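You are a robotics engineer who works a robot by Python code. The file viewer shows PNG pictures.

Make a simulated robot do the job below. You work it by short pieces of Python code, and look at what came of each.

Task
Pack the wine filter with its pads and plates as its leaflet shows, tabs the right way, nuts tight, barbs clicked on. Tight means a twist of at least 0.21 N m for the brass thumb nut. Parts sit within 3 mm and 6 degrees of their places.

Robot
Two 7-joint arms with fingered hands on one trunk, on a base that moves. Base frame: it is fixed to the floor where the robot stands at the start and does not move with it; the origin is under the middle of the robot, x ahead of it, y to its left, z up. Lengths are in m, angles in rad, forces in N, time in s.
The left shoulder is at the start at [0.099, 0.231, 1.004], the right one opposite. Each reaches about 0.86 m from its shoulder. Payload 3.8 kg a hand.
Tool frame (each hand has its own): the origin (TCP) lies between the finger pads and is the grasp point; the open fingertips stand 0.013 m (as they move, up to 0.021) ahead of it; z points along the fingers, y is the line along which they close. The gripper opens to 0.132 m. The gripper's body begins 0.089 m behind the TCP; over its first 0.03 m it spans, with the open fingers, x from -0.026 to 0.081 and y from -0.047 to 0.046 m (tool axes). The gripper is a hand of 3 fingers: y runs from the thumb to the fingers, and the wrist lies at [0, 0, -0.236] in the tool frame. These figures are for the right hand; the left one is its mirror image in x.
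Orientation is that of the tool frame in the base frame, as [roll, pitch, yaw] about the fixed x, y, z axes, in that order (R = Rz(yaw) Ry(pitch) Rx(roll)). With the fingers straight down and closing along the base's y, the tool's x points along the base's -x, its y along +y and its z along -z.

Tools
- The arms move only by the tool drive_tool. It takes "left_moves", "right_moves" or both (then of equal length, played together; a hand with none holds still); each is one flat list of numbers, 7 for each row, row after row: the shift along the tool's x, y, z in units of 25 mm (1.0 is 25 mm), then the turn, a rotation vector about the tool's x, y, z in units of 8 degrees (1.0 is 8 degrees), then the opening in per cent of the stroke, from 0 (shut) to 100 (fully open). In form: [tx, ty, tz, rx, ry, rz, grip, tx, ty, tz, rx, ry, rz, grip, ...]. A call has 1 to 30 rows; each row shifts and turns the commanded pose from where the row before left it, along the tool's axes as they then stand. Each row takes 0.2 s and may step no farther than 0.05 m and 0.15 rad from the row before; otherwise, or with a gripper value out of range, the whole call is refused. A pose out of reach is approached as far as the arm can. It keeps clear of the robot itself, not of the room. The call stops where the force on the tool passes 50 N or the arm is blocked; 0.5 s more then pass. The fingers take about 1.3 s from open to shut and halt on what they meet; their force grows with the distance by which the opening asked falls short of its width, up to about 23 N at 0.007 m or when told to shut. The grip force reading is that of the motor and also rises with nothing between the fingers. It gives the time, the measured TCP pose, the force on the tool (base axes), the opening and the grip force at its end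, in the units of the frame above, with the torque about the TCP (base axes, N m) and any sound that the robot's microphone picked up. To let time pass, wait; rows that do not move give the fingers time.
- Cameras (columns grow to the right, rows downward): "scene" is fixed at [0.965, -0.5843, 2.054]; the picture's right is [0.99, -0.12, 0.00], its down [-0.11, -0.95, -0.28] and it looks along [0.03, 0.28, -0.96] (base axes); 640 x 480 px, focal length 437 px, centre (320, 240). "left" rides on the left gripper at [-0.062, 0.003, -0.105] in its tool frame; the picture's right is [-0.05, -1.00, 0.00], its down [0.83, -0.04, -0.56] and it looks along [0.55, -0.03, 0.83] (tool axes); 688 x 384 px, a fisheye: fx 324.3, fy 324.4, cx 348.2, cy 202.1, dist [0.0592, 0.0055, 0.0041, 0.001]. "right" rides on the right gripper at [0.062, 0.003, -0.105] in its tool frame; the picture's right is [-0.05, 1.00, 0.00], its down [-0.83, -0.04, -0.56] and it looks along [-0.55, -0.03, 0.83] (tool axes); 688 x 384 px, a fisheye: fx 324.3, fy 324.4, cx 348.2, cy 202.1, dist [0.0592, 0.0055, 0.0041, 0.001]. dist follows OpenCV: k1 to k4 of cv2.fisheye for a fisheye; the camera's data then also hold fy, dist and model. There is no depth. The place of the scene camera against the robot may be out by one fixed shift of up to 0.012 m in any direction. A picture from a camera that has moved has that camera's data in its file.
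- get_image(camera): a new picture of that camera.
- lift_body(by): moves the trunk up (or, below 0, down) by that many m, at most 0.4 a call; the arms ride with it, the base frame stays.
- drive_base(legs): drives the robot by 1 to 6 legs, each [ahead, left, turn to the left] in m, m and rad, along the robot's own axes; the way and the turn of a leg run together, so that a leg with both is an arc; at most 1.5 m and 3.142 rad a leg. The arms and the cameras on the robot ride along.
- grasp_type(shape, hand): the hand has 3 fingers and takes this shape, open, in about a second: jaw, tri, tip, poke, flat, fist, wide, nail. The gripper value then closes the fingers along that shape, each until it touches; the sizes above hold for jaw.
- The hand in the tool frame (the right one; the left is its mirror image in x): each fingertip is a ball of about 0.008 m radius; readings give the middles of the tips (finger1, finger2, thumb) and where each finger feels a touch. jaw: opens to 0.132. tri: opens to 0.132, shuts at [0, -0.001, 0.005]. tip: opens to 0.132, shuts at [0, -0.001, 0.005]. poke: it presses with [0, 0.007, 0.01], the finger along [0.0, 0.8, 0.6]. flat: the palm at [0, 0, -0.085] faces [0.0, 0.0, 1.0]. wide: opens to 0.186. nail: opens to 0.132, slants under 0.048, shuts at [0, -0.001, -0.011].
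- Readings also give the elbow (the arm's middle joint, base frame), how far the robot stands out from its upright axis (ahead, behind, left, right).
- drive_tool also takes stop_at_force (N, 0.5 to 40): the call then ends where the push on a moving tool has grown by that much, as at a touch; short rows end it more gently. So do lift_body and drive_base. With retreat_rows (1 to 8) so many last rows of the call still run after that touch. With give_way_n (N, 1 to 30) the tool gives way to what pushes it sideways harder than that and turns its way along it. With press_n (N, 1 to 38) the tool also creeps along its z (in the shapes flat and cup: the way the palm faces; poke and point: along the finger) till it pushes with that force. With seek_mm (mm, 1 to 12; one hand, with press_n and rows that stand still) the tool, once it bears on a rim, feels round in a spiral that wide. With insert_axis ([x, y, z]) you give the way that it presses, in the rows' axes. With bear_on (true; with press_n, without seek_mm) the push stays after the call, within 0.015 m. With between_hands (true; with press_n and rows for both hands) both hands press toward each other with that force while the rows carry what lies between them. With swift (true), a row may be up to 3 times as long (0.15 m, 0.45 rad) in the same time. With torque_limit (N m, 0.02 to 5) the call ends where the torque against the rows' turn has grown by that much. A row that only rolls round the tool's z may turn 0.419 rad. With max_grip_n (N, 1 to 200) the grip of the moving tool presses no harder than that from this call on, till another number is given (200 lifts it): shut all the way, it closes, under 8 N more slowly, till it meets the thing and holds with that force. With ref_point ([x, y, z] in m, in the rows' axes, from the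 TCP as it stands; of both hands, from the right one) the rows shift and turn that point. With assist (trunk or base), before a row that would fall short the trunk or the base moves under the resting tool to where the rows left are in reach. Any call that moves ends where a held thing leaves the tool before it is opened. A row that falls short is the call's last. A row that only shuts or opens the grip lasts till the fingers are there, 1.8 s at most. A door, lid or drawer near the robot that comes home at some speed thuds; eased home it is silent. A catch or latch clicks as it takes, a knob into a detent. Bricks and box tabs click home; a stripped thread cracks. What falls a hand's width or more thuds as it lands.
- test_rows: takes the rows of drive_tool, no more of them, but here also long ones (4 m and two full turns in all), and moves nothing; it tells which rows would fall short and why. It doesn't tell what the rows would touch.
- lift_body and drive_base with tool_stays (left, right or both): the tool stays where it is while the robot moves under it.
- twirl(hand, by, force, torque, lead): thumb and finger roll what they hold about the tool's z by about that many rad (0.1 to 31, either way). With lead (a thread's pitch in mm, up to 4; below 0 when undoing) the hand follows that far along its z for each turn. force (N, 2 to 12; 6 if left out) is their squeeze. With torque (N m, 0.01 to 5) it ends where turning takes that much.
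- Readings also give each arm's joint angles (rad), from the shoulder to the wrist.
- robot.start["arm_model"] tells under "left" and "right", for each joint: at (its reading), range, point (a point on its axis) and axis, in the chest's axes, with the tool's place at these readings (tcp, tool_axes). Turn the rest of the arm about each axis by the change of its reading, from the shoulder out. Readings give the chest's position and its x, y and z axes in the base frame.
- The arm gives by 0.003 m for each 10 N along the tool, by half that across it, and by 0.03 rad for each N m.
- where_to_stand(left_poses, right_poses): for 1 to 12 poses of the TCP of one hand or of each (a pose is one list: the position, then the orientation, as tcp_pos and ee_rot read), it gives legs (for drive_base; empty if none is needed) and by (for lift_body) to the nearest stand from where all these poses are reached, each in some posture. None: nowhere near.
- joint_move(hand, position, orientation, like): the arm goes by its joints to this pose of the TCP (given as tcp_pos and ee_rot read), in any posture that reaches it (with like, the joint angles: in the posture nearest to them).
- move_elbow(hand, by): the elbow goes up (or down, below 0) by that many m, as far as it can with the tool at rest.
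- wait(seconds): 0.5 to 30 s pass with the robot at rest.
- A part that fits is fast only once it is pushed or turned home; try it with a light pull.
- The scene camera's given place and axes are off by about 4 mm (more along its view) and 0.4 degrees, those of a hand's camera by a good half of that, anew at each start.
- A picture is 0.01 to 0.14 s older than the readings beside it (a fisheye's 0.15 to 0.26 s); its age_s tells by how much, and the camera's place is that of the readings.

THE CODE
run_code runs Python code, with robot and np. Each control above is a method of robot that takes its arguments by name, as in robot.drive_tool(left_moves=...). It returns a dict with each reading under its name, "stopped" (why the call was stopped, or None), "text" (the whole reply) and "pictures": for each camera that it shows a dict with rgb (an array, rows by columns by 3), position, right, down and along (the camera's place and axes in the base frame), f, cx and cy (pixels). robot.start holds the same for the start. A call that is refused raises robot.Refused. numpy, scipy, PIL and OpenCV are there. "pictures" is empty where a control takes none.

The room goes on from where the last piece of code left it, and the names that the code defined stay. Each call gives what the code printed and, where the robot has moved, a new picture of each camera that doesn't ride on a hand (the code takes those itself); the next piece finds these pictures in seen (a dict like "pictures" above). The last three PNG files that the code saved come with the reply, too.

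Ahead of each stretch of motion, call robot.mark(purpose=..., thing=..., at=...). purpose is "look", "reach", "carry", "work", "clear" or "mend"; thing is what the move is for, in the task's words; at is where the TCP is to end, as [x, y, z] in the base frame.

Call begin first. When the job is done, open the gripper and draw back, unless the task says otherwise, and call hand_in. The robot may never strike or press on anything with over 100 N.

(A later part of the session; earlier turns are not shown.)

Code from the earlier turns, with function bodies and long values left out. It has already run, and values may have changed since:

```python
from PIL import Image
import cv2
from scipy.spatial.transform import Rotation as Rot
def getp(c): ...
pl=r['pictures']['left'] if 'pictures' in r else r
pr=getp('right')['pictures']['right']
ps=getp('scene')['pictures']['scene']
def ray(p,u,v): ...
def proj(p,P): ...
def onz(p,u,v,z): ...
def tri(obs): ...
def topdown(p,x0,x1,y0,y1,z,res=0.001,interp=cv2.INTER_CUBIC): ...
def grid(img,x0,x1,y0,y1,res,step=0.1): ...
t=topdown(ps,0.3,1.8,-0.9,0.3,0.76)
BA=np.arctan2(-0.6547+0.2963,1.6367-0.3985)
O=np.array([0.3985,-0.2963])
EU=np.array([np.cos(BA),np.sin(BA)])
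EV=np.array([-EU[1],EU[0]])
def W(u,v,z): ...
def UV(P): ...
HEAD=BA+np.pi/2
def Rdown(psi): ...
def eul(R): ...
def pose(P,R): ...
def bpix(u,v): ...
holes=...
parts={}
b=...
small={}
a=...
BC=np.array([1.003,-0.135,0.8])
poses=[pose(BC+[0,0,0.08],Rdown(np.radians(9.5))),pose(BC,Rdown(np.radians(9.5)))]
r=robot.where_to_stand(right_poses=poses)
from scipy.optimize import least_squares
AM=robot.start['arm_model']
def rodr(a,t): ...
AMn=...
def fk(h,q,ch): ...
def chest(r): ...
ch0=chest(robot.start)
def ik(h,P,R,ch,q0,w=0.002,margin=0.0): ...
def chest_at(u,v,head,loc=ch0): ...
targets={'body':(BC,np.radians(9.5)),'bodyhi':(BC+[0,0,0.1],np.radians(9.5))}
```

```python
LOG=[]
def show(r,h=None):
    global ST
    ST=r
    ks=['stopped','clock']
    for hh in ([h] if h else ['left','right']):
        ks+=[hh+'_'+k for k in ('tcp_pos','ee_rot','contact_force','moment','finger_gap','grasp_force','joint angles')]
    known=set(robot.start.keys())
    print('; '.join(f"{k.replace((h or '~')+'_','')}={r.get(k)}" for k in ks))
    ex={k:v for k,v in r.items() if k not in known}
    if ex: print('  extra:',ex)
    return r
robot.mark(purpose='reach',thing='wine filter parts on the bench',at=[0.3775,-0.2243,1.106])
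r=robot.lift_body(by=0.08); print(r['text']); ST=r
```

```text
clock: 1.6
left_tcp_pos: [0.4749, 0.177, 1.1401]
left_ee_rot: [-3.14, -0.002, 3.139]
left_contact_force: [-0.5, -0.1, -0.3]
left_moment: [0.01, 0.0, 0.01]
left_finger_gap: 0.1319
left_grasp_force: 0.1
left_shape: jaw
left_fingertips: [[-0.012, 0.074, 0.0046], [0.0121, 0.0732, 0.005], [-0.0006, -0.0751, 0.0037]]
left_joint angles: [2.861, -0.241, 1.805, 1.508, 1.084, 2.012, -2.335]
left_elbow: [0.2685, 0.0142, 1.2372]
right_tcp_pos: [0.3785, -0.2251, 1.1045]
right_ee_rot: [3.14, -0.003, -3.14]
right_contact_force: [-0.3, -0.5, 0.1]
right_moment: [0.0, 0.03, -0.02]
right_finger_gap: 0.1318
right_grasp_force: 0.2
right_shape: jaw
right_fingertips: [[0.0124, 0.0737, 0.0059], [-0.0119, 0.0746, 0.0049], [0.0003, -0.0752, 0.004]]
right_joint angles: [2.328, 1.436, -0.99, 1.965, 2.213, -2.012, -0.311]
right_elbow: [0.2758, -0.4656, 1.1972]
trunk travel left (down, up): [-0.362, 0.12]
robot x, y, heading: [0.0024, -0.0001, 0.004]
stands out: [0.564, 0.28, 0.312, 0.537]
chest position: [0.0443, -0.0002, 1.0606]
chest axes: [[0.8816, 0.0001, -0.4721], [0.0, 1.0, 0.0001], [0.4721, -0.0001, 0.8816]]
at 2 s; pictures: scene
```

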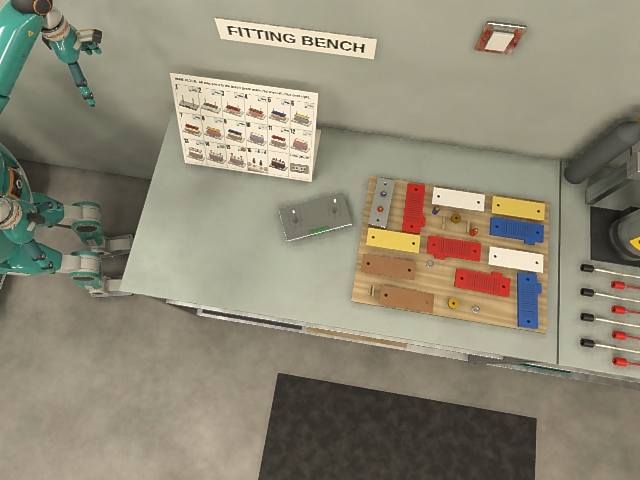

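```python
ch1=chest(ST)
ps=seen['scene']
print('knees',onz(ps,103,212,0.42),onz(ps,103,262,0.42))
for n in small: targets[n]=(small[n],np.radians(9.5))
targets['yel1hi']=(parts['yel1'][0]+[0,0,0.06],BA)
for (u,v,dh) in [(0.72,-0.27,20),(0.72,-0.25,15)]:
    ch=chest_at(u,v,HEAD+np.radians(dh),ch1); print(u,v,dh)
    for n,(P,psi) in targets.items():
        q,e=ik('right',P,Rdown(psi),ch,np.array([1.3,0.8,-0.9,1.3,1.5,-1.3,0]))
        _,_,pts,_=fk('right',q,ch)
        print(n,np.round(q,2),round(e,4),UV(pts[3]),pts[3][2].round(3),UV(pts[1]))
```

```text
knees [0.1802 0.1013 0.42  ] [ 0.1841 -0.1039  0.42  ]
0.72 -0.27 20
body [ 1.84  0.49 -1.03  1.03  1.3  -1.68  0.79] 0.0 [0.8068 0.1986] 1.013 [ 0.9102 -0.104 ]
bodyhi [ 2.    0.53 -0.99  1.01  1.39 -1.82  0.79] 0.0 [0.8005 0.201 ] 1.069 [ 0.9092 -0.1039]
top [ 1.65  0.95 -0.99  1.25  1.38 -1.61 -0.59] 0.0 [0.9637 0.2108] 1.01 [ 0.9117 -0.1047]
red1 [ 1.49  1.19 -0.91  1.42  1.43 -1.59 -0.68] 0.0 [1.0469 0.186 ] 1.016 [ 0.913  -0.1057]
white1 [ 1.41  1.3  -0.83  1.12  1.46 -1.56  0.48] 0.0 [1.0798 0.1696] 1.023 [ 0.9138 -0.1064]
yel1 [ 1.35  1.4  -0.82  0.68  1.55 -1.51 -0.05] 0.0 [1.1079 0.1517] 1.035 [ 0.9145 -0.107 ]
blue1 [ 1.07  1.73 -0.88  1.22  1.82 -1.31  0.17] 0.0 [1.1718 0.0865] 1.087 [ 0.9173 -0.1104]
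yel2 [ 1.36  1.19 -0.8   1.89  1.39 -1.67  1.3 ] 0.0 [1.0609 0.175 ] 0.993 [ 0.9143 -0.1069]
red2 [ 1.15  1.75 -0.88  1.93  1.65 -1.28  0.89] 0.0 [1.1706 0.0856] 1.1 [ 0.9165 -0.1093]
white2 [ 0.22  1.23  0.56  1.64  1.23 -1.84  0.29] 0.0001 [ 1.2081 -0.0043] 0.947 [ 0.9258 -0.1249]
brown1 [ 1.29  1.22 -0.78  2.2   1.39 -1.69  1.56] 0.0 [1.0744 0.1657] 0.986 [ 0.915  -0.1076]
red3 [ 1.29  2.18 -1.34  2.19  1.74 -0.93 -2.44] 0.0001 [ 1.1921 -0.0087] 1.189 [ 0.915  -0.1076]
blue2 [ 1.42  2.36 -1.7   1.98  1.93 -0.85 -1.42] 0.0001 [ 1.1986 -0.0676] 1.205 [ 0.9137 -0.1063]
brown2 [ 0.8   1.08 -0.25  2.51  1.32 -2.01  1.6 ] 0.0067 [1.1133 0.096 ] 0.897 [ 0.9203 -0.1146]
nut1 [ 1.25  1.47 -0.8   1.49  1.54 -1.48  0.23] 0.0 [1.129  0.1347] 1.04 [ 0.9154 -0.1081]
nut2 [ 0.57  2.29 -0.67  2.51  1.6  -0.7   0.73] 0.0007 [1.1447 0.0201] 1.239 [ 0.9226 -0.1186]
w1 [ 1.15  1.67 -0.82  2.18  1.54 -1.35  0.77] 0.0 [1.1624 0.0995] 1.079 [ 0.9165 -0.1094]
w2 [ 1.22  2.33 -1.41  2.48  1.58 -0.79  0.42] 0.0001 [ 1.1856 -0.0458] 1.221 [ 0.9157 -0.1084]
bb [ 1.37  1.32 -0.83  1.45  1.46 -1.56  0.33] 0.0 [1.0886 0.1635] 1.019 [ 0.9143 -0.1068]
br [ 1.13  1.7  -0.85  1.63  1.68 -1.31  0.18] 0.0 [1.1663 0.0941] 1.084 [ 0.9167 -0.1096]
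yel1hi [ 1.45  1.45 -0.82  0.7   1.52 -1.63 -0.04] 0.0 [1.1098 0.1512] 1.062 [ 0.9134 -0.106 ]
0.72 -0.25 15
body [ 1.88  0.37 -1.05  0.98  1.29 -1.67  0.78] 0.0 [0.806  0.1965] 1.015 [ 0.9237 -0.1011]
bodyhi [ 2.04  0.4  -1.01  0.95  1.39 -1.8   0.78] 0.0 [0.8002 0.1985] 1.073 [ 0.9227 -0.1011]
top [ 1.7   0.84 -1.03  1.24  1.37 -1.62 -0.57] 0.0 [0.9669 0.2149] 1.008 [ 0.925  -0.1017]
red1 [ 1.56  1.09 -0.95  1.42  1.41 -1.61 -0.65] 0.0 [1.0521 0.1916] 1.01 [ 0.9261 -0.1026]
white1 [ 1.48  1.2  -0.85  1.15  1.42 -1.59  0.52] 0.0 [1.0894 0.1736] 1.016 [ 0.9267 -0.1033]
yel1 [ 1.4   1.35 -0.84  0.78  1.5  -1.53  0.02] 0.0 [1.1276 0.1492] 1.031 [ 0.9274 -0.104 ]
blue1 [ 1.13  1.63 -0.82  1.27  1.7  -1.38  0.23] 0.0 [1.1902 0.0845] 1.068 [ 0.9299 -0.1073]
yel2 [ 1.42  1.07 -0.83  1.88  1.36 -1.72  1.32] 0.0 [1.0615 0.1806] 0.98 [ 0.9272 -0.1038]
red2 [ 1.18  1.61 -0.8   1.95  1.57 -1.4   0.94] 0.0 [1.1857 0.0906] 1.067 [ 0.9295 -0.1067]
white2 [ 0.3   1.32  0.38  1.68  1.31 -1.77  0.35] 0.0001 [ 1.227 -0.004] 0.966 [ 0.9371 -0.1218]
brown1 [ 1.35  1.08 -0.82  2.19  1.36 -1.76  1.58] 0.0 [1.0725 0.1716] 0.968 [ 0.9278 -0.1045]
red3 [ 1.24  2.09 -1.2   2.22  1.69 -1.   -2.37] 0.0001 [ 1.212  -0.0063] 1.175 [ 0.9289 -0.1059]
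blue2 [-0.09  1.05  0.84  1.99  1.25 -1.91 -1.31] 0.0001 [ 1.2374 -0.1172] 0.927 [ 0.9392 -0.1287]
brown2 [ 0.95  1.03 -0.42  2.51  1.32 -2.01  1.65] 0.0067 [1.1137 0.1095] 0.897 [ 0.9316 -0.1101]
nut1 [ 1.33  1.37 -0.81  1.51  1.48 -1.54  0.26] 0.0 [1.1381 0.1396] 1.024 [ 0.9281 -0.1048]
nut2 [ 0.34  2.25 -0.34  2.51  1.58 -0.75  0.79] 0.0009 [1.1622 0.0269] 1.228 [ 0.9369 -0.1212]
w1 [ 1.18  1.51 -0.78  2.19  1.48 -1.48  0.81] 0.0 [1.1726 0.1068] 1.042 [ 0.9294 -0.1066]
w2 [ 1.22  2.24 -1.31  2.5   1.54 -0.86  0.49] 0.0001 [ 1.2078 -0.0436] 1.206 [ 0.9291 -0.1062]
bb [ 1.44  1.21 -0.86  1.46  1.42 -1.59  0.36] 0.0 [1.0952 0.1689] 1.009 [ 0.9271 -0.1037]
br [ 1.18  1.57 -0.8   1.66  1.59 -1.41  0.23] 0.0 [1.181 0.097] 1.058 [ 0.9294 -0.1066]
yel1hi [ 1.51  1.39 -0.83  0.79  1.48 -1.64  0.02] 0.0 [1.1293 0.1493] 1.057 [ 0.9265 -0.103 ]
at 2 s; pictures: none, as the robot has not moved
```

```python
def leg_to(cur,tgt):
    x,y,h=cur; X,Y,H=tgt; th=H-h
    d=np.array([[np.cos(h),np.sin(h)],[-np.sin(h),np.cos(h)]])@np.array([X-x,Y-y])
    if abs(th)<1e-6: return [float(d[0]),float(d[1]),0.0]
    V=np.array([[np.sin(th)/th,-(1-np.cos(th))/th],[(1-np.cos(th))/th,np.sin(th)/th]])
    a=np.linalg.solve(V,d); return [float(a[0]),float(a[1]),float(th)]
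cur=ST['robot x, y, heading']
mid=[0.03,-0.70,0.004]
A_=[*W(0.62,-0.335,0)[:2],HEAD+np.radians(20)]
legs=[leg_to(cur,mid),leg_to(mid,A_)]; print(legs,A_)
robot.mark(purpose='reach',thing='wine filter and its parts on the bench',at=[float(x) for x in W(0.70,0.10,1.105)])
r=robot.drive_base(legs=legs); print(r['text']); ST=r
pl=getp('left')['pictures']['left']; pr=getp('right')['pictures']['right']
Image.fromarray(np.vstack([pl['rgb'],pr['rgb']])).resize((1376,1536),Image.LANCZOS).save('a.png')
```

```text
[[0.024800186665888426, -0.7000048005130658, 0.0], [0.5908451341343413, -0.783336043925631, 1.6341099200706215]] [np.float64(0.9009100792419611), np.float64(-0.7904751837922321), np.float64(1.6381099200706215)]
clock: 15.1
left_tcp_pos: [0.7236, -0.3522, 1.1411]
left_ee_rot: [3.141, -0.001, -1.564]
left_contact_force: [-0.3, -0.2, -0.3]
left_moment: [0.0, -0.03, 0.0]
left_finger_gap: 0.1319
left_grasp_force: 0.0
left_shape: jaw
left_fingertips: [[-0.012, 0.074, 0.0046], [0.0121, 0.0732, 0.005], [-0.0006, -0.0751, 0.0037]]
left_joint angles: [2.862, -0.241, 1.805, 1.506, 1.084, 2.012, -2.335]
left_elbow: [0.8887, -0.5566, 1.2405]
right_tcp_pos: [1.1258, -0.4467, 1.1057]
right_ee_rot: [-3.141, -0.002, -1.563]
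right_contact_force: [1.3, -0.1, -0.6]
right_moment: [0.05, 0.02, 0.02]
right_finger_gap: 0.1318
right_grasp_force: 0.1
right_shape: jaw
right_fingertips: [[0.0124, 0.0737, 0.0059], [-0.0119, 0.0746, 0.0049], [0.0003, -0.0752, 0.004]]
right_joint angles: [2.33, 1.435, -0.99, 1.963, 2.215, -2.012, -0.309]
right_elbow: [1.3656, -0.5458, 1.2006]
trunk travel left (down, up): [-0.361, 0.121]
robot x, y, heading: [0.9059, -0.8255, 1.577]
stands out: [0.562, 0.28, 0.312, 0.536]
chest position: [0.9035, -0.7827, 1.0599]
chest axes: [[-0.0062, 0.8819, -0.4714], [-1.0, -0.0071, -0.0003], [-0.0036, 0.4714, 0.8819]]
cut short: leg 2
at 15 s; pictures: scene, a.png
```

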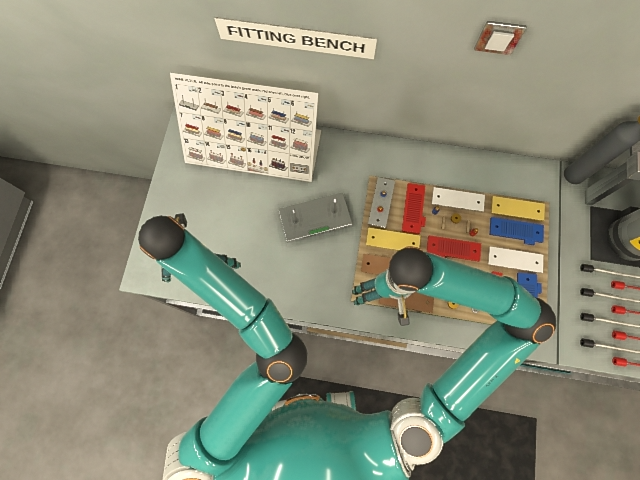

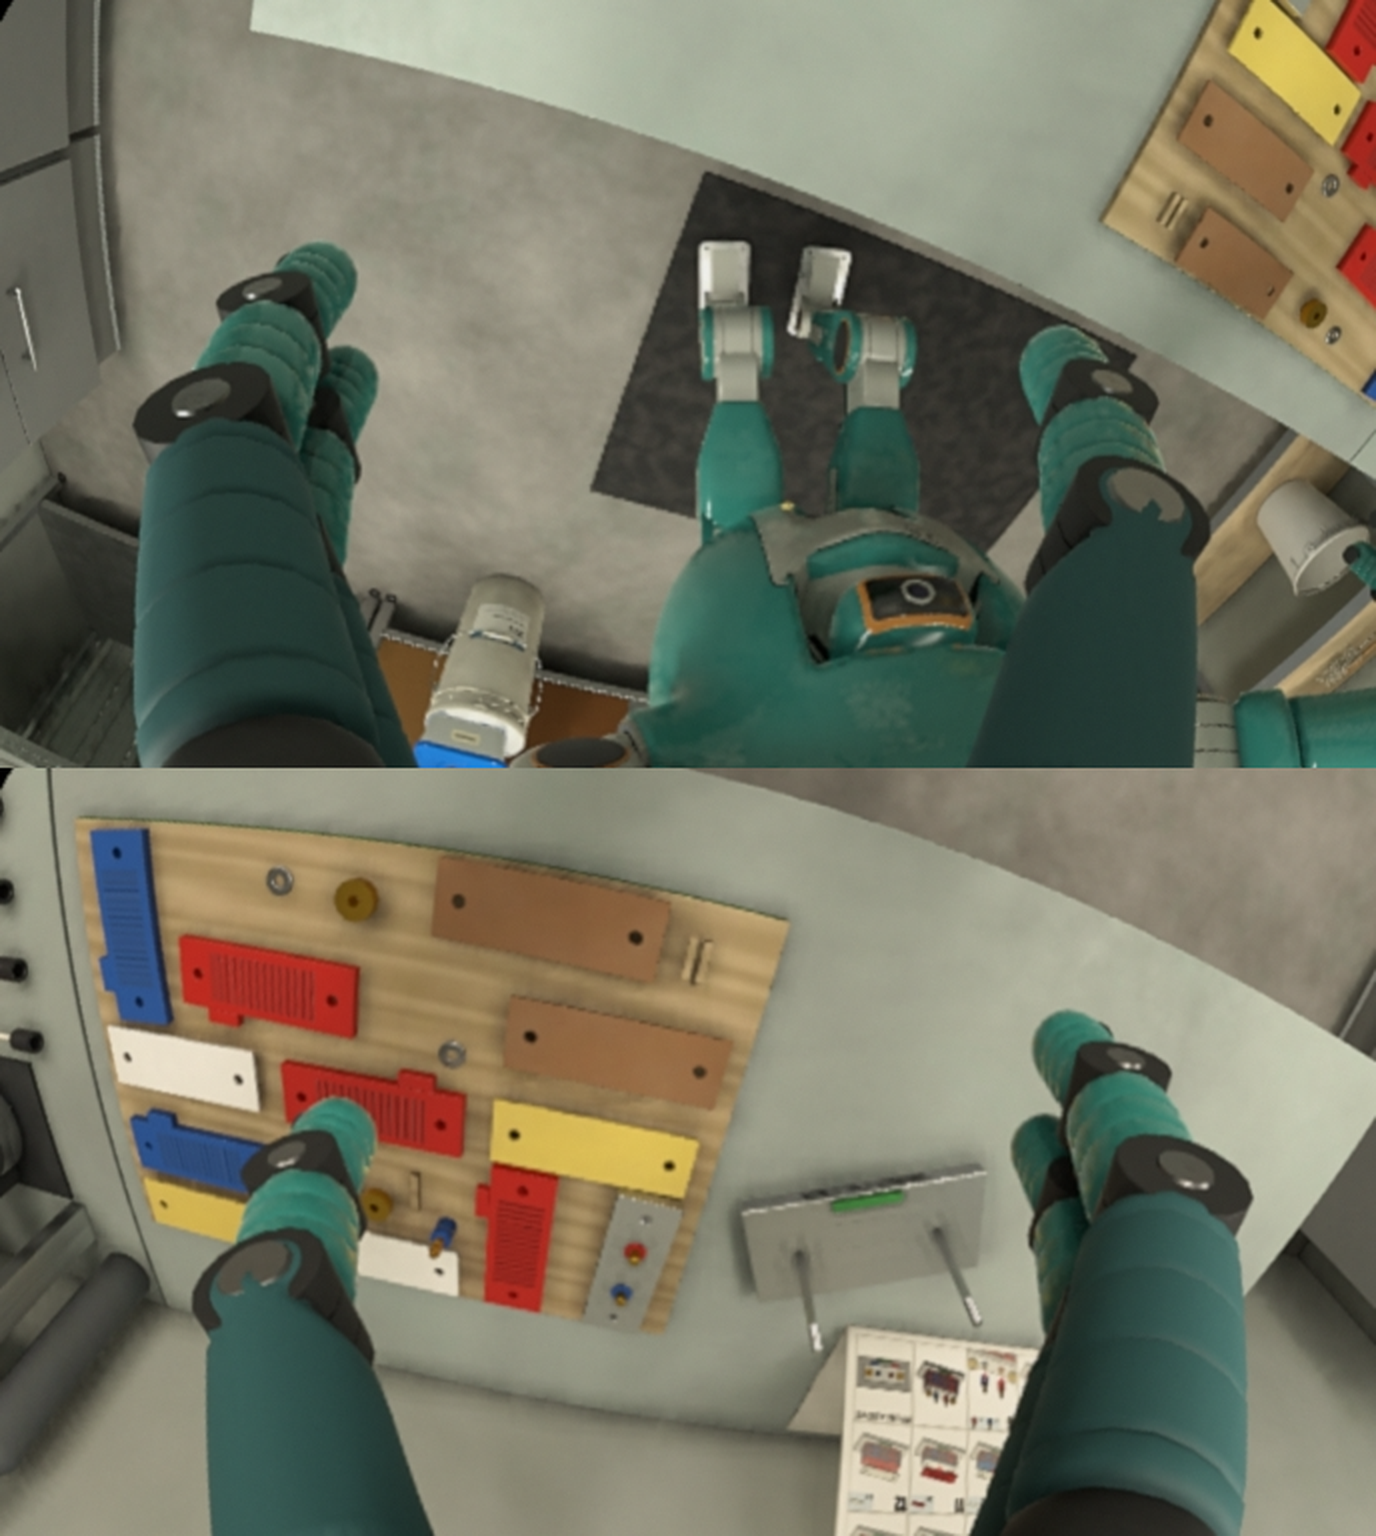

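```python
print(r['stopped'],{k:v for k,v in r.items() if k not in robot.start})
ps=seen['scene']; ps0=robot.start['pictures']['scene']
prA=pr; plA=pl
def crop(p,u0,v0,u1,v1,s,fn=None,tick=10):
    im=np.array(Image.fromarray(p['rgb'] if isinstance(p,dict) else p).crop((u0,v0,u1,v1)).resize(((u1-u0)*s,(v1-v0)*s),Image.BICUBIC))
    if tick:
        for u in range(-(-u0//tick)*tick,u1,tick):
            x=int((u-u0+.5)*s); cv2.line(im,(x,0),(x,6),(255,0,255),1); cv2.putText(im,str(u),(x-10,18),0,0.35,(255,0,255),1)
        for v in range(-(-v0//tick)*tick,v1,tick):
            y=int((v-v0+.5)*s); cv2.line(im,(0,y),(6,y),(255,0,255),1); cv2.putText(im,str(v),(8,y+4),0,0.35,(255,0,255),1)
    if fn: Image.fromarray(im).save(fn)
    return im
crop(pr,350,180,520,310,8,'a.png')
crop(pr,110,20,400,190,5,'b.png')
crop(ps,270,185,360,250,12,'c.png');
```

```text
None {'cut short': 'leg 2'}
at 15 s; pictures: a.png, b.png, c.png
```

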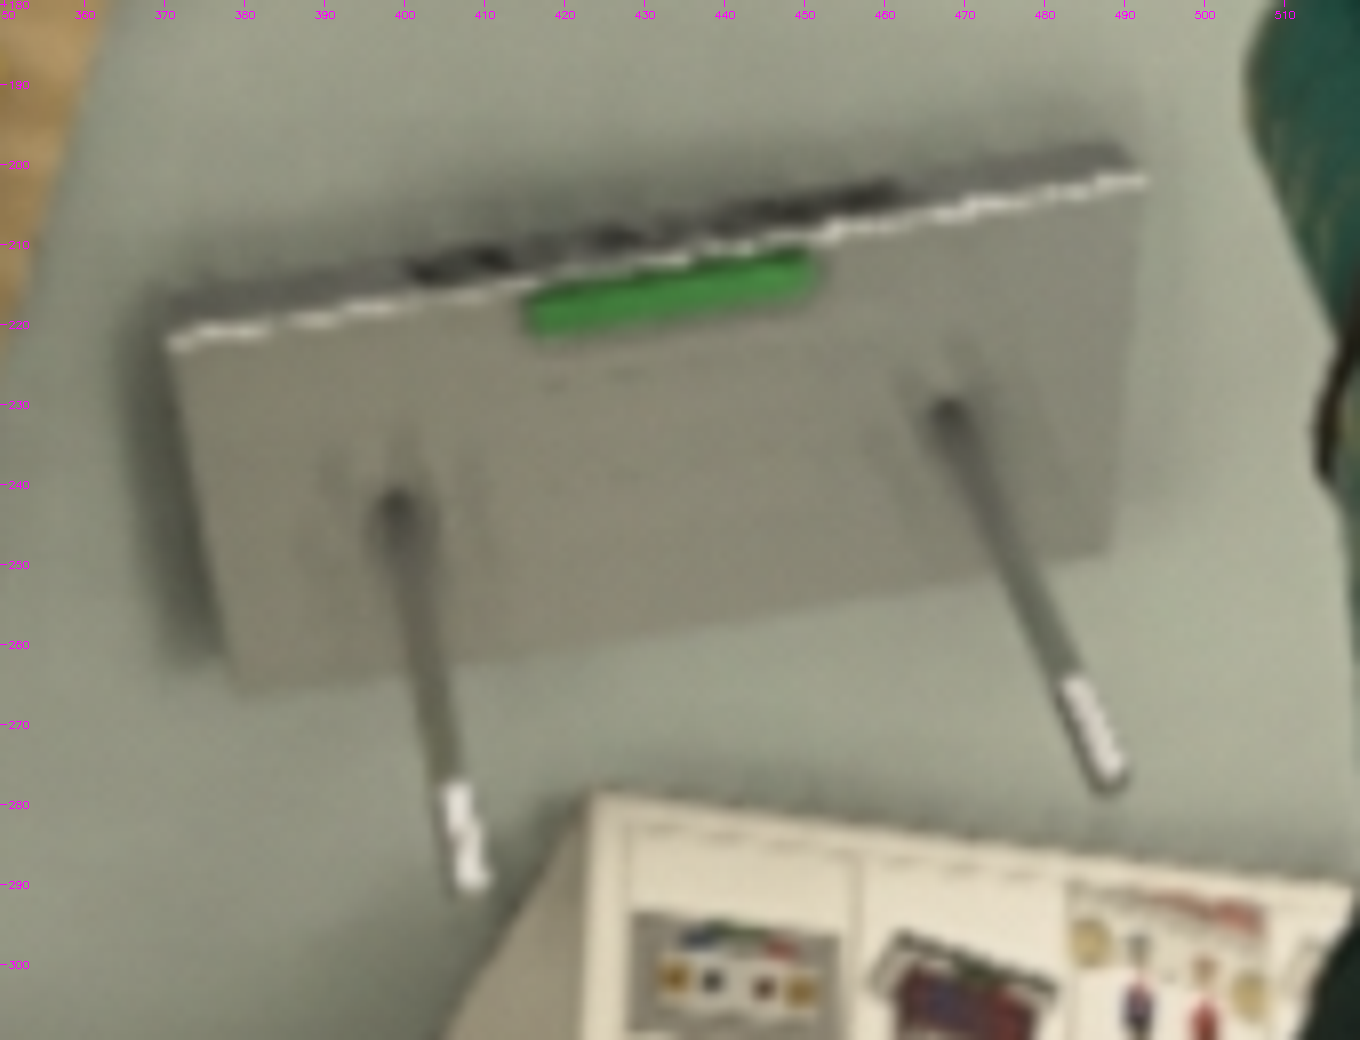

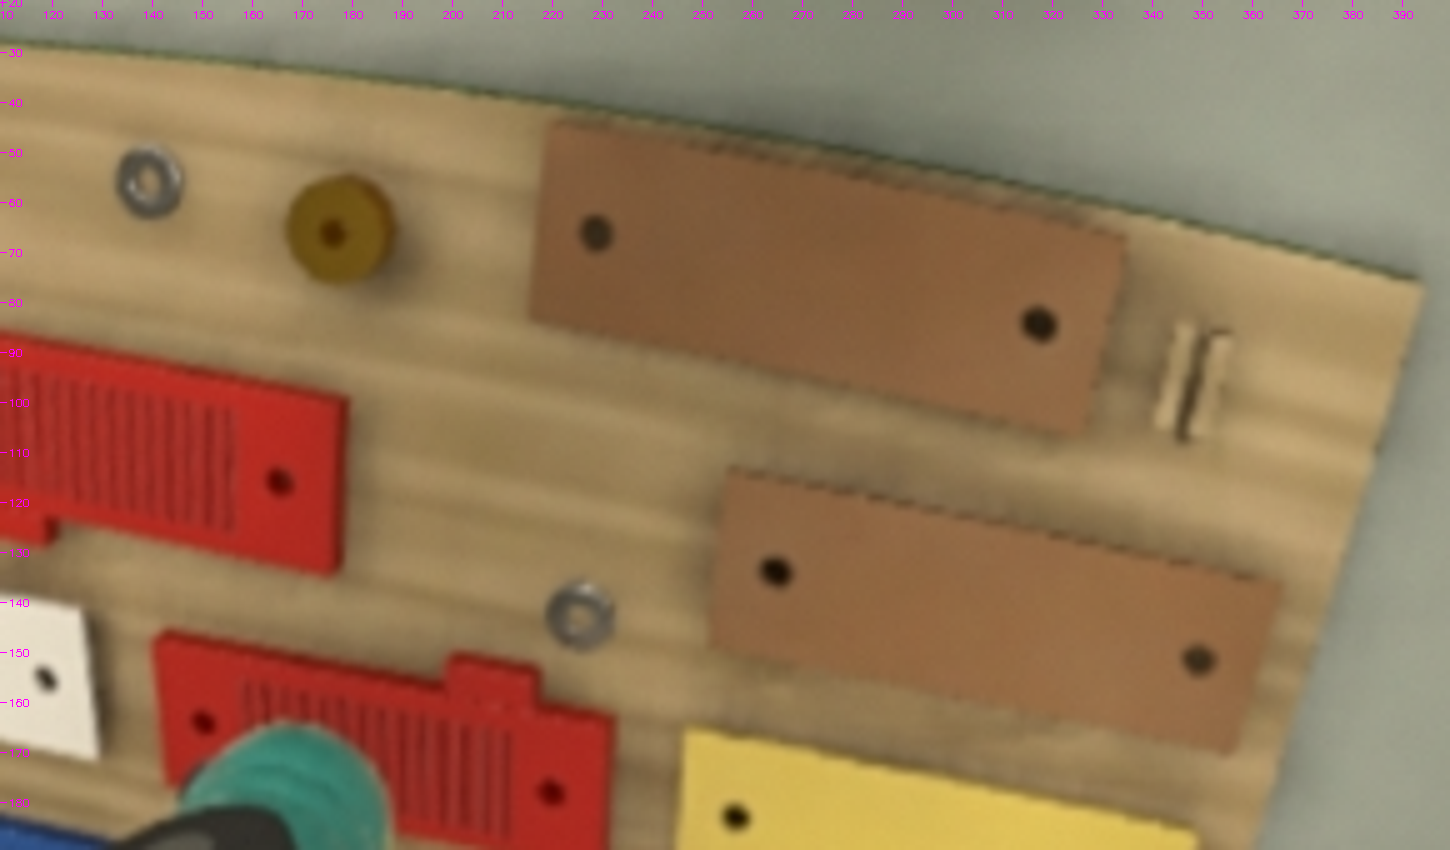

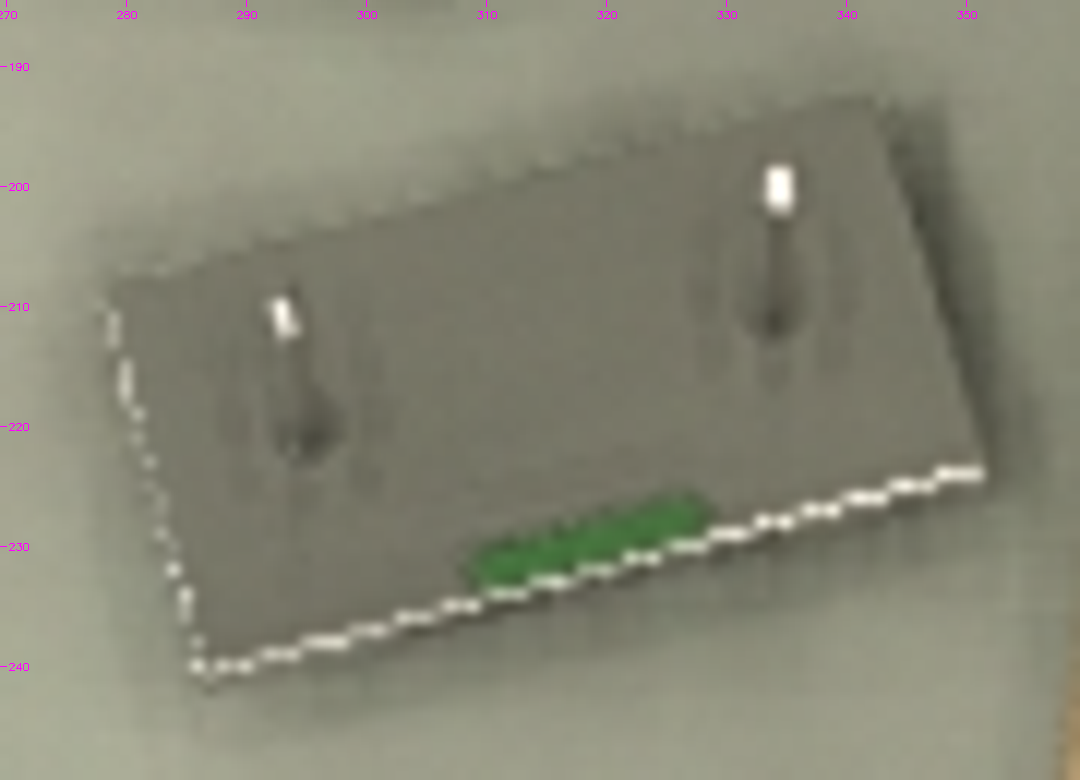

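```python
print('rodL base',tri([(prA,468,231.3),(ps,295.3,221)]))
print('rodR base',tri([(prA,399,243),(ps,333.8,211)]))
print('rodL tip',tri([(prA,487.8,276.8),(ps,293,209.5)]))
print('rodR tip',tri([(prA,408.3,290),(ps,334.4,198.7)]))
print('cFL',tri([(prA,493,201.7),(ps,285.7,240)]))
print('cFR',tri([(prA,370.3,222.3),(ps,351.7,223.8)]))
print('cBR',tri([(prA,378.5,266.3),(ps,341.5,192)]))
print('cBL',tri([(prA,488.5,248),(ps,278,208)]))
def blob(p,u,v,r=4,dark=True,ch=None):
    im=p['rgb'].astype(float); g=im.sum(2) if ch is None else im[...,ch]
    for it in range(3):
        U0=int(round(u));V0=int(round(v)); R=int(r+2)
        ys,xs=np.mgrid[max(V0-R,0):min(V0+R+1,g.shape[0]),max(U0-R,0):min(U0+R+1,g.shape[1])]
        s=g[ys,xs]; d=np.hypot(xs-u,ys-v)
        bg=np.median(s[(d>r-0.5)&(d<r+1.5)])
        w=(bg-s) if dark else (s-bg); w=np.clip(w-0.15*w[d<r].max(),0,None)*(d<=r)
        u=(w*xs).sum()/w.sum(); v=(w*ys).sum()/w.sum()
    return u,v
def big(u,v,off=768): return ((u+.5)/2-.5,(v-off+.5)/2-.5)
hA=dict(brown2=((636,937),(458,901)),brown1=((700,1072),(531,1037)),yel2=((669,1166),(514,1135)),red2=((440,1125),(302,1097)),
 red3=((332,1000),(198,973)),blue2=((117,853),(139,1002)),white2=((238,1079),(127,1056)),red1=((523,1191),(513,1295)))
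for n in hA:
    out=[]
    for i in (0,1):
        a=blob(prA,*big(*hA[n][i]),r=5); b=blob(ps0,*bpix(*holes[n][i]),r=3)
        X,res=tri([(prA,*a),(ps0,*b)]); out.append(X)
        print(n,i,X,res)
    print('   ',np.linalg.norm(out[0]-out[1]))
```

```text
rodL base (array([ 0.936 , -0.1583,  0.7934]), array([0.0063, 0.0063]))
rodR base (array([ 1.0559, -0.1365,  0.7879]), array([0.006, 0.006]))
rodL tip (array([ 0.9359, -0.1592,  0.9009]), array([0.005, 0.005]))
rodR tip (array([ 1.0546, -0.1377,  0.8956]), array([0.0053, 0.0053]))
cFL (array([ 0.9014, -0.2157,  0.7922]), array([0.0072, 0.0072]))
cFR (array([ 1.1054, -0.1823,  0.7847]), array([0.0056, 0.0056]))
cBR (array([ 1.0893, -0.0714,  0.7764]), array([0.0052, 0.0052]))
cBL (array([ 0.8862, -0.11  ,  0.7889]), array([0.0081, 0.0081]))
brown2 0 [ 1.1706 -0.4133  0.8013] [0.0061 0.0061]
brown2 1 [ 1.3192 -0.4336  0.6884] [0.0016 0.0016]
    0.18768904960110752
brown1 0 [ 1.1351 -0.3112  0.7869] [0.0064 0.0064]
brown1 1 [ 1.2654 -0.3324  0.7408] [0.0042 0.0042]
    0.13982817738473158
yel2 0 [ 1.163  -0.2284  0.7788] [0.0061 0.0061]
yel2 1 [ 1.2886 -0.2546  0.7587] [0.0041 0.0041]
    0.1298641141008817
red2 0 [ 1.3542 -0.2633  0.7497] [0.0029 0.0029]
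red2 1 [ 1.4771 -0.3003  0.7529] [0.0004 0.0004]
    0.12846746720914376
red3 0 [ 1.4223 -0.379   0.7457] [0.0007 0.0007]
red3 1 [ 1.5358 -0.4225  0.7607] [0.0023 0.0023]
    0.12245232745601212
blue2 0 [ 1.5798 -0.5335  0.7674] [0.0038 0.0038]
blue2 1 [ 1.612  -0.4096  0.7631] [0.0022 0.0022]
    0.1280543993268676
white2 0 [ 1.5322 -0.3258  0.7602] [0.0002 0.0002]
white2 1 [ 1.6502 -0.3629  0.7664] [0.0016 0.0016]
    0.12387142039779228
red1 0 [ 1.291  -0.201   0.7631] [0.0045 0.0045]
red1 1 [ 1.3245 -0.0836  0.7696] [0.0047 0.0047]
    0.12219990794434095
at 15 s; pictures: none, as the robot has not moved
```

```python
from scipy.spatial.transform import Slerp
def cur(h,r=None):
    r=r or ST
    return np.array(r[h+'_tcp_pos'],float),Rot.from_euler('xyz',r[h+'_ee_rot']).as_matrix()
GR={'left':100.0,'right':100.0}
def sample_path(P0,R0,g0,wps,vmax=0.04,wmax=0.13,blend=0.03,n=None,ease=True):
    # wps: list of (P,R,g); rounded corners; returns list of (P,R,g)
    Ps=[P0]+[np.array(w[0],float) for w in wps]; Rs=[R0]+[w[1] for w in wps]; gs=[g0]+[w[2] for w in wps]
    cost=[max(np.linalg.norm(Ps[i+1]-Ps[i])/vmax,Rot.from_matrix(Rs[i].T@Rs[i+1]).magnitude()/wmax,1e-3) for i in range(len(wps))]
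    S=np.r_[0,np.cumsum(cost)]; sl=Slerp(S,Rot.from_matrix(Rs))
    lin=lambda s: np.array([np.interp(s,S,[p[k] for p in Ps]) for k in range(3)])
    bl=[]
    for i in range(1,len(Ps)-1):
        la=np.linalg.norm(Ps[i]-Ps[i-1]); lb=np.linalg.norm(Ps[i+1]-Ps[i])
        if la<1e-6 or lb<1e-6 or blend<=0: continue
        bl.append((S[i]-min(blend/la,0.5)*cost[i-1],S[i],S[i]+min(blend/lb,0.5)*cost[i]))
    def pos(s):
        for a,m,b in bl:
            if a<s<b:
                t=0.5*(s-a)/(m-a) if s<m else 0.5+0.5*(s-m)/(b-m)
                return (1-t)**2*lin(a)+2*t*(1-t)*lin(m)+t*t*lin(b)
        return lin(s)
    N=n or max(1,int(np.ceil(S[-1]+(1.2 if ease and S[-1]>1.5 else 0))))
    while True:
        w=np.ones(N)
        if ease and N>=3: w[0]=0.5; w[-1]=0.4
        if ease and N>=8: w[1]=0.9; w[-2]=0.8
        ss=np.clip(np.cumsum(w)/w.sum()*S[-1],0,S[-1])
        out=[(pos(s),sl(s).as_matrix(),float(np.interp(s,S,gs))) for s in ss]
        pp=[(P0,R0)]+[(o[0],o[1]) for o in out]
        if all(np.linalg.norm(pp[i+1][0]-pp[i][0])<0.0495 and Rot.from_matrix(pp[i][1].T@pp[i+1][1]).magnitude()<0.148 for i in range(N)): return out
        N+=1
def to_rows(P0,R0,samples):
    rows=[];P,R=P0,R0
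    for Q,Rq,g in samples:
        rows+=list(R.T@(Q-P)/0.025)+list(Rot.from_matrix(R.T@Rq).as_rotvec()/np.radians(8))+[float(np.clip(g,0,100))]
        P,R=Q,Rq
    return [float(x) for x in rows]
def plan(h,wps,start=None,**kw):
    P0,R0=start or cur(h)
    s=sample_path(P0,R0,GR[h],wps,**kw); return to_rows(P0,R0,s)
def test(h,wps,**kw):
    rows=plan(h,wps,**kw); r=robot.test_rows(**{h+'_moves':rows}); print(len(rows)//7,'rows:',r['text']); return r
def go(h,wps,vmax=0.04,wmax=0.13,blend=0.03,n=None,ease=True,hold=0,start=None,quiet=False,**kw):
    global ST
    rows=plan(h,wps,start=start,vmax=vmax,wmax=wmax,blend=blend,n=n,ease=ease)
    rows+=[0,0,0,0,0,0,rows[-1]]*hold
    for i in range(0,len(rows),210):
        r=robot.drive_tool(**{h+'_moves':rows[i:i+210]},**kw); ST=r
        if r['stopped']: break
    GR[h]=rows[-1]
    if not quiet:
        show(r,h); P,R=cur(h)
        print('  rows',len(rows)//7,'err mm',np.round((P-wps[-1][0])*1000,1),'deg',np.round(np.degrees(Rot.from_matrix(R@wps[-1][1].T).as_rotvec()),2))
    return r
PICS=[]
def snap(c,tag=''):
    p=robot.get_image(camera=c)['pictures'][c]
    if c!='scene': p['tcp'],p['R']=cur(c)
    p['tag']=tag; p['cam']=c; PICS.append(p); return p
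def save(p,fn='a.png',s=2):
    im=Image.fromarray(p['rgb']); im.resize((im.width*s,im.height*s),Image.LANCZOS).save(fn)
for p,c in ((prA,'right'),(plA,'left')):
    p['tcp'],p['R']=cur(c); p['cam']=c; p['tag']='A'; PICS.append(p)
# leaflet
for z in (0.98,1.0,1.02,1.04):
    a=onz(ps0,170,73,z); b=onz(ps0,318,93,z); print(z,np.linalg.norm(a-b),UV(a),UV(b))
a=onz(ps0,185,163,0.755); b=onz(ps0,312,181,0.755); print(np.linalg.norm(a-b),UV(a),UV(b))
for z in (0.76,0.77,0.78): print(z,onz(prA,468,231.3,z),onz(prA,399,243,z),np.linalg.norm(onz(prA,468,231.3,z)-onz(prA,399,243,z)))
for z in (0.76,0.77,0.78):
    print(z,[round(float(np.linalg.norm(onz(prA,*blob(prA,*big(*hA[n][0]),r=5),z)-onz(prA,*blob(prA,*big(*hA[n][1]),r=5),z))),4) for n in hA])
print([UV(onz(prA,*big(*q),0.75)) for q in ((700,770),(1000,862),(1370,1056))])
```

```text
0.98 0.4307016205797934 [0.0669 0.6103] [0.4976 0.6141]
1.0 0.42268110623007626 [0.0773 0.5968] [0.4999 0.6005]
1.02 0.41466059188035975 [0.0877 0.5832] [0.5023 0.5868]
1.04 0.40664007753064285 [0.098  0.5696] [0.5047 0.5732]
0.4190695134021818 [0.0865 0.4378] [0.5055 0.4424]
0.76 [ 0.9167 -0.1358  0.76  ] [ 1.046  -0.1159  0.76  ] 0.13086074301332382
0.77 [ 0.9213 -0.1441  0.77  ] [ 1.0478 -0.1246  0.77  ] 0.12795530910983086
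0.78 [ 0.9259 -0.1524  0.78  ] [ 1.0495 -0.1333  0.78  ] 0.125049875206338
0.76 [0.1282, 0.1308, 0.1305, 0.13, 0.1299, 0.1299, 0.1309, 0.1296]
0.77 [0.1253, 0.1279, 0.1276, 0.1272, 0.127, 0.127, 0.128, 0.1267]
0.78 [0.1225, 0.125, 0.1247, 0.1243, 0.1241, 0.1241, 0.125, 0.1238]
[array([ 0.7553, -0.0129]), array([ 0.5354, -0.0156]), array([ 0.0329, -0.0146])]
at 15 s; pictures: none, as the robot has not moved
```

```python
A_=[*W(0.615,-0.325,0)[:2],HEAD+np.radians(20)]
legs=[leg_to(ST['robot x, y, heading'],A_)]; print(legs)
robot.mark(purpose='reach',thing='wine filter and its parts on the bench',at=[float(x) for x in W(0.70,0.11,1.105)])
r=robot.drive_base(legs=legs); show(r); print(r['robot x, y, heading'],UV(r['robot x, y, heading']))
prB=snap('right','B'); plB=snap('left','B')
def dirv(az,el): return np.array([np.cos(az)*np.cos(el),np.sin(az)*np.cos(el),np.sin(el)])
def Rfwd(az,pitch):  # left hand, tool z toward az, pitch below horizontal, camera on top
    z=dirv(az,-pitch); y=np.array([-np.sin(az),np.cos(az),0]); return np.stack([np.cross(y,z),y,z],1)
RL=Rfwd(HEAD,np.radians(5)); PL=W(0.295,0.30,0.995)
print(cur('left')); print(RL)
test('left',[(PL,RL,100)])
```

```text
[[0.04625452581061743, 0.00531718979908331, 0.06110992007062155]]
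stopped=None; clock=16.4; left_tcp_pos=[0.6887, -0.3155, 1.141]; left_ee_rot=[-3.141, -0.002, -1.504]; left_contact_force=[0.2, -0.1, 0.7]; left_moment=[-0.03, -0.01, -0.01]; left_finger_gap=0.1319; left_grasp_force=0.0; left_joint angles=[2.862, -0.241, 1.805, 1.506, 1.084, 2.012, -2.335]; right_tcp_pos=[1.0959, -0.3866, 1.1053]; right_ee_rot=[-3.141, -0.002, -1.503]; right_contact_force=[0.5, 0.1, -0.1]; right_moment=[-0.05, 0.01, -0.03]; right_finger_gap=0.1318; right_grasp_force=0.1; right_joint angles=[2.33, 1.435, -0.99, 1.963, 2.213, -2.012, -0.309]
[0.8937, -0.7782, 1.641] [ 0.6097 -0.3252]
(array([ 0.6887, -0.3155,  1.141 ]), array([[ 0.0667, -0.9978,  0.0007],
       [-0.9978, -0.0667, -0.002 ],
       [ 0.002 , -0.0006, -1.    ]]))
[[-0.0242 -0.9606  0.277 ]
 [-0.0837  0.278   0.9569]
 [-0.9962  0.     -0.0872]]
13 rows: left hand would fall short: row 5, 6, 7, 8, 9, 10, 11, 12, 13 (row 5: joint 1, 2 at its end (1 is at the shoulder); short by 0.006 m and 0.035 rad; another posture of the arm reaches the last pose; with assist the robot looks for a place from which the rows are in reach)
left fingertips at the last pose, as now bent (base frame): [[0.696, -0.066, 1.006], [0.695, -0.068, 0.982], [0.838, -0.109, 0.994]]
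at 16 s; pictures: scene
```

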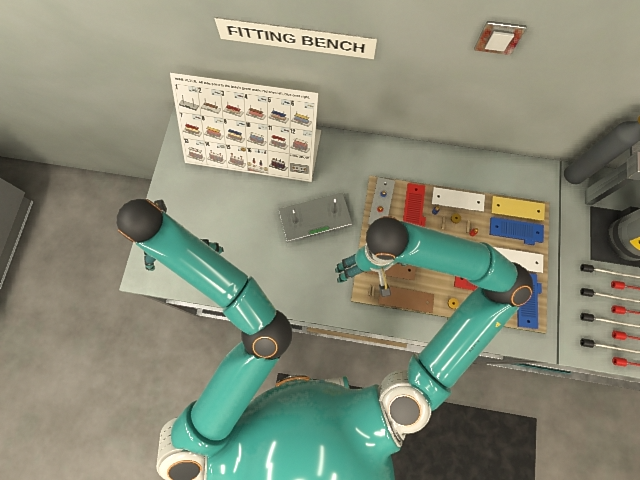

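```python
ch=chest(ST); ql=np.array(ST['left_joint angles'])
rs=np.random.default_rng(0); sols=[]
for i in range(40):
    rng=AMn['left']['rng']; q,e=ik('left',PL,RL,ch,rs.uniform(rng[:,0],rng[:,1]),w=0.0005,margin=0.1)
    if e<1e-3:
        pts=fk('left',q,ch)[2]; sols.append((np.abs(q-ql).sum(),q,pts[3]))
for s in sorted(sols,key=lambda s:s[0]): print(round(s[0],2),np.round(s[1],2),UV(s[2]),s[2][2].round(3))
```

```text
10.61 [ 2.23  1.14 -1.92  1.97 -0.16 -0.91 -2.58] [ 0.1132 -0.1299] 1.152
10.76 [ 1.91  1.17 -1.49  1.97 -0.09 -0.88 -2.9 ] [ 0.0911 -0.1425] 1.087
10.76 [ 1.91  1.17 -1.49  1.97 -0.09 -0.88 -2.9 ] [ 0.0911 -0.1426] 1.086
10.76 [ 1.91  1.17 -1.49  1.97 -0.09 -0.88 -2.9 ] [ 0.0911 -0.1426] 1.086
10.9 [ 1.2  -0.3   0.44  1.95  0.17 -1.1   1.01] [ 0.434  -0.1138] 0.82
11.06 [ 1.16 -0.22  0.36  1.94  0.17 -1.09  1.11] [ 0.4109 -0.1186] 0.809
11.43 [ 1.12 -0.11  0.25  1.94  0.18 -1.06  1.25] [ 0.3767 -0.1253] 0.799
12.32 [ 1.09  0.2   0.    1.94  0.19 -1.    1.63] [ 0.2865 -0.1404] 0.798
13.18 [ 1.12  0.5  -0.23  1.94  0.17 -0.94  2.02] [ 0.2022 -0.1514] 0.83
13.58 [ 1.16  0.64 -0.35  1.94  0.15 -0.92  2.21] [ 0.1683 -0.1546] 0.856
13.97 [ 1.22  0.76 -0.48  1.95  0.12 -0.9   2.39] [ 0.1404 -0.1563] 0.886
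14.81 [ 1.41  1.   -0.81  1.96  0.05 -0.87  2.8 ] [ 0.0992 -0.1554] 0.963
15.01 [ 1.48  1.04 -0.91  1.96  0.03 -0.87  2.9 ] [ 0.0933 -0.1542] 0.984
15.01 [ 1.48  1.04 -0.91  1.96  0.03 -0.87  2.9 ] [ 0.0933 -0.1542] 0.984
at 16 s; pictures: none, as the robot has not moved
```

```python
for qg in ([1.16,0.64,-0.35,1.94,0.15,-0.92,2.21],[1.91,1.17,-1.49,1.97,-0.09,-0.88,-2.9]):
    qg=np.array(qg); print()
    for t in np.linspace(0,1,11):
        P,R,pts,_=fk('left',ql+(qg-ql)*t,ch)
        print(round(t,1),UV(P),P[2].round(3),'elbow',UV(pts[3]),pts[3][2].round(3),'dist leaflet',round(-(UV(P)[1]-0.515)*0.86+(P[2]-0.883)*0.51,3))
```

```text
0.0 [0.2848 0.0621] 1.14 elbow [ 0.509  -0.0778] 1.237 dist leaflet 0.521
0.1 [0.142 0.029] 1.146 elbow [ 0.4682 -0.0465] 1.216 dist leaflet 0.552
0.2 [ 0.031  -0.0421] 1.189 elbow [ 0.4267 -0.0218] 1.186 dist leaflet 0.635
0.3 [-0.0246 -0.1184] 1.271 elbow [ 0.3858 -0.0051] 1.149 dist leaflet 0.743
0.4 [-0.0174 -0.1606] 1.376 elbow [0.3461 0.0026] 1.107 dist leaflet 0.833
0.5 [ 0.0414 -0.1408] 1.472 elbow [0.3085 0.0006] 1.062 dist leaflet 0.864
0.6 [ 0.1275 -0.055 ] 1.52 elbow [ 0.2736 -0.0114] 1.015 dist leaflet 0.815
0.7 [0.2124 0.0735] 1.493 elbow [ 0.2417 -0.0334] 0.969 dist leaflet 0.691
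0.8 [0.2732 0.2027] 1.381 elbow [ 0.2132 -0.0653] 0.926 dist leaflet 0.523
0.9 [0.2987 0.2885] 1.203 elbow [ 0.1884 -0.1062] 0.888 dist leaflet 0.358
1.0 [0.2898 0.3006] 0.995 elbow [ 0.1672 -0.155 ] 0.857 dist leaflet 0.241

0.0 [0.2848 0.0621] 1.14 elbow [ 0.509  -0.0778] 1.237 dist leaflet 0.521
0.1 [ 0.1272 -0.0073] 1.209 elbow [ 0.462  -0.0604] 1.245 dist leaflet 0.615
0.2 [ 0.0371 -0.1409] 1.307 elbow [ 0.4149 -0.0476] 1.244 dist leaflet 0.78
0.3 [ 0.053  -0.2837] 1.423 elbow [ 0.369  -0.0393] 1.237 dist leaflet 0.962
0.4 [ 0.1708 -0.3667] 1.533 elbow [ 0.3247 -0.0353] 1.224 dist leaflet 1.09
0.5 [ 0.3431 -0.3424] 1.606 elbow [ 0.2818 -0.0358] 1.207 dist leaflet 1.106
0.6 [ 0.5005 -0.2094] 1.61 elbow [ 0.2402 -0.0416] 1.185 dist leaflet 0.994
0.7 [ 0.5829 -0.0138] 1.531 elbow [ 0.1996 -0.054 ] 1.16 dist leaflet 0.785
0.8 [0.5635 0.1738] 1.378 elbow [ 0.1605 -0.0743] 1.134 dist leaflet 0.546
0.9 [0.4542 0.2898] 1.186 elbow [ 0.1238 -0.1037] 1.108 dist leaflet 0.348
1.0 [0.2942 0.3007] 0.998 elbow [ 0.0911 -0.1426] 1.087 dist leaflet 0.243
at 16 s; pictures: none, as the robot has not moved
```

```python
robot.mark(purpose='look',thing='leaflet',at=[float(x) for x in PL])
try:
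    r=robot.joint_move(hand='left',position=[float(x) for x in PL],orientation=[float(x) for x in eul(RL)],like=[1.12,0.45,-0.2,1.94,0.17,-0.95,1.95])
    show(r,'left'); print(r['left_elbow'])
    p=snap('left','leaf'); save(p,'a.png',2)
except robot.Refused as e: print('refused',e)
```

```text
stopped=None; clock=26.5; tcp_pos=[0.7645, -0.0903, 0.9953]; ee_rot=[-3.138, 1.481, -1.844]; contact_force=[-0.1, -0.6, -0.3]; moment=[-0.03, 0.0, 0.05]; finger_gap=0.1319; grasp_force=0.1; joint angles=[1.478, 1.035, -0.909, 1.955, 0.033, -0.871, 2.892]
[0.4473, -0.4682, 0.9821]
at 27 s; pictures: scene, a.png
```

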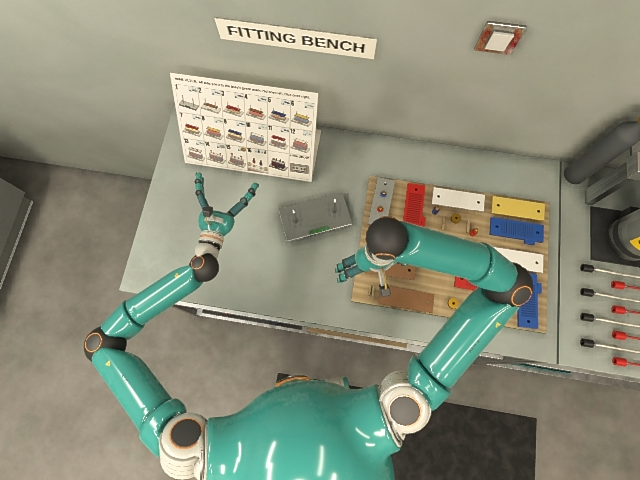

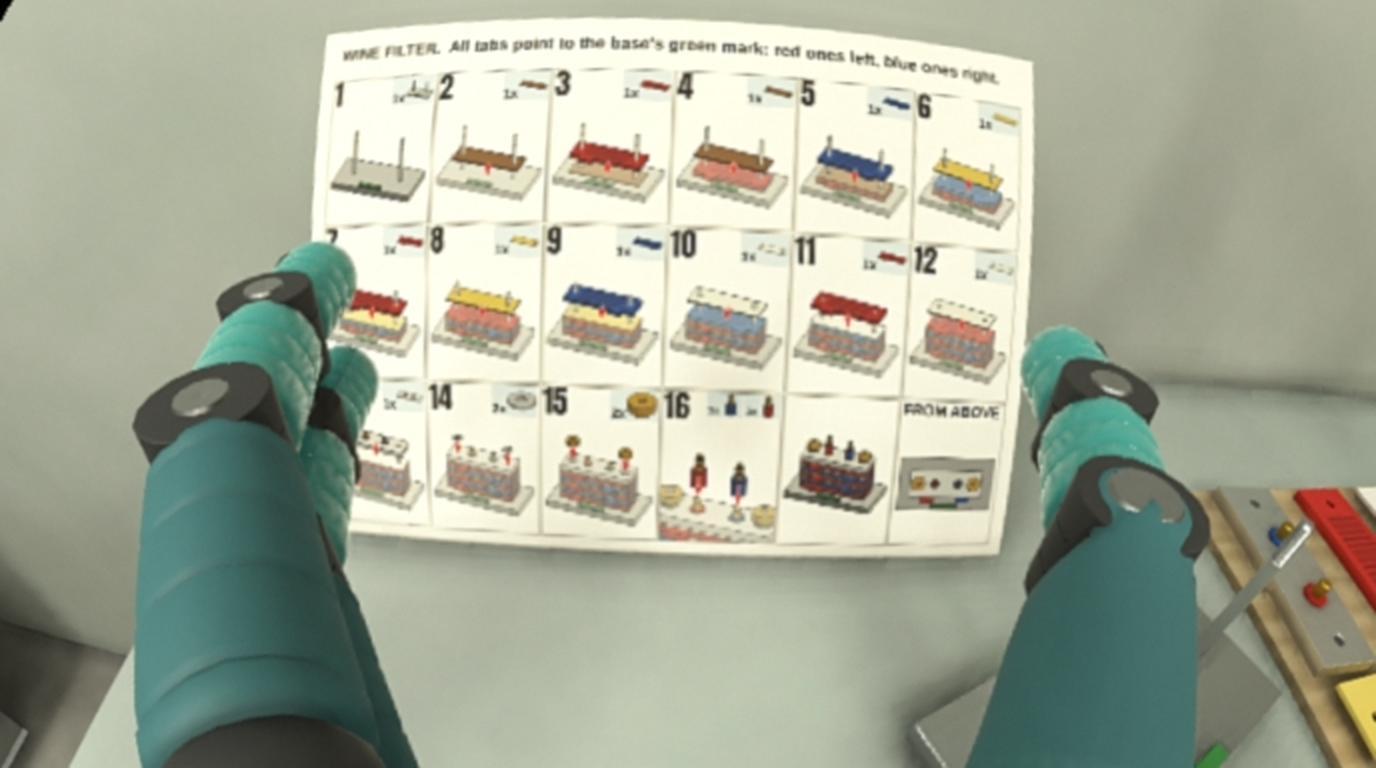

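```python
pleaf=p
ims=[robot.get_image(camera='left')['pictures']['left']['rgb'].astype(float) for _ in range(4)]
av=np.mean(ims,0).astype(np.uint8)
crop(av,320,185,515,280,7,'a.png',tick=0)
crop(av,165,180,340,275,8,'b.png',tick=0)
crop(av,590,235,688,384,7,'c.png');
```

```text
at 27 s; pictures: a.png, b.png, c.png
```

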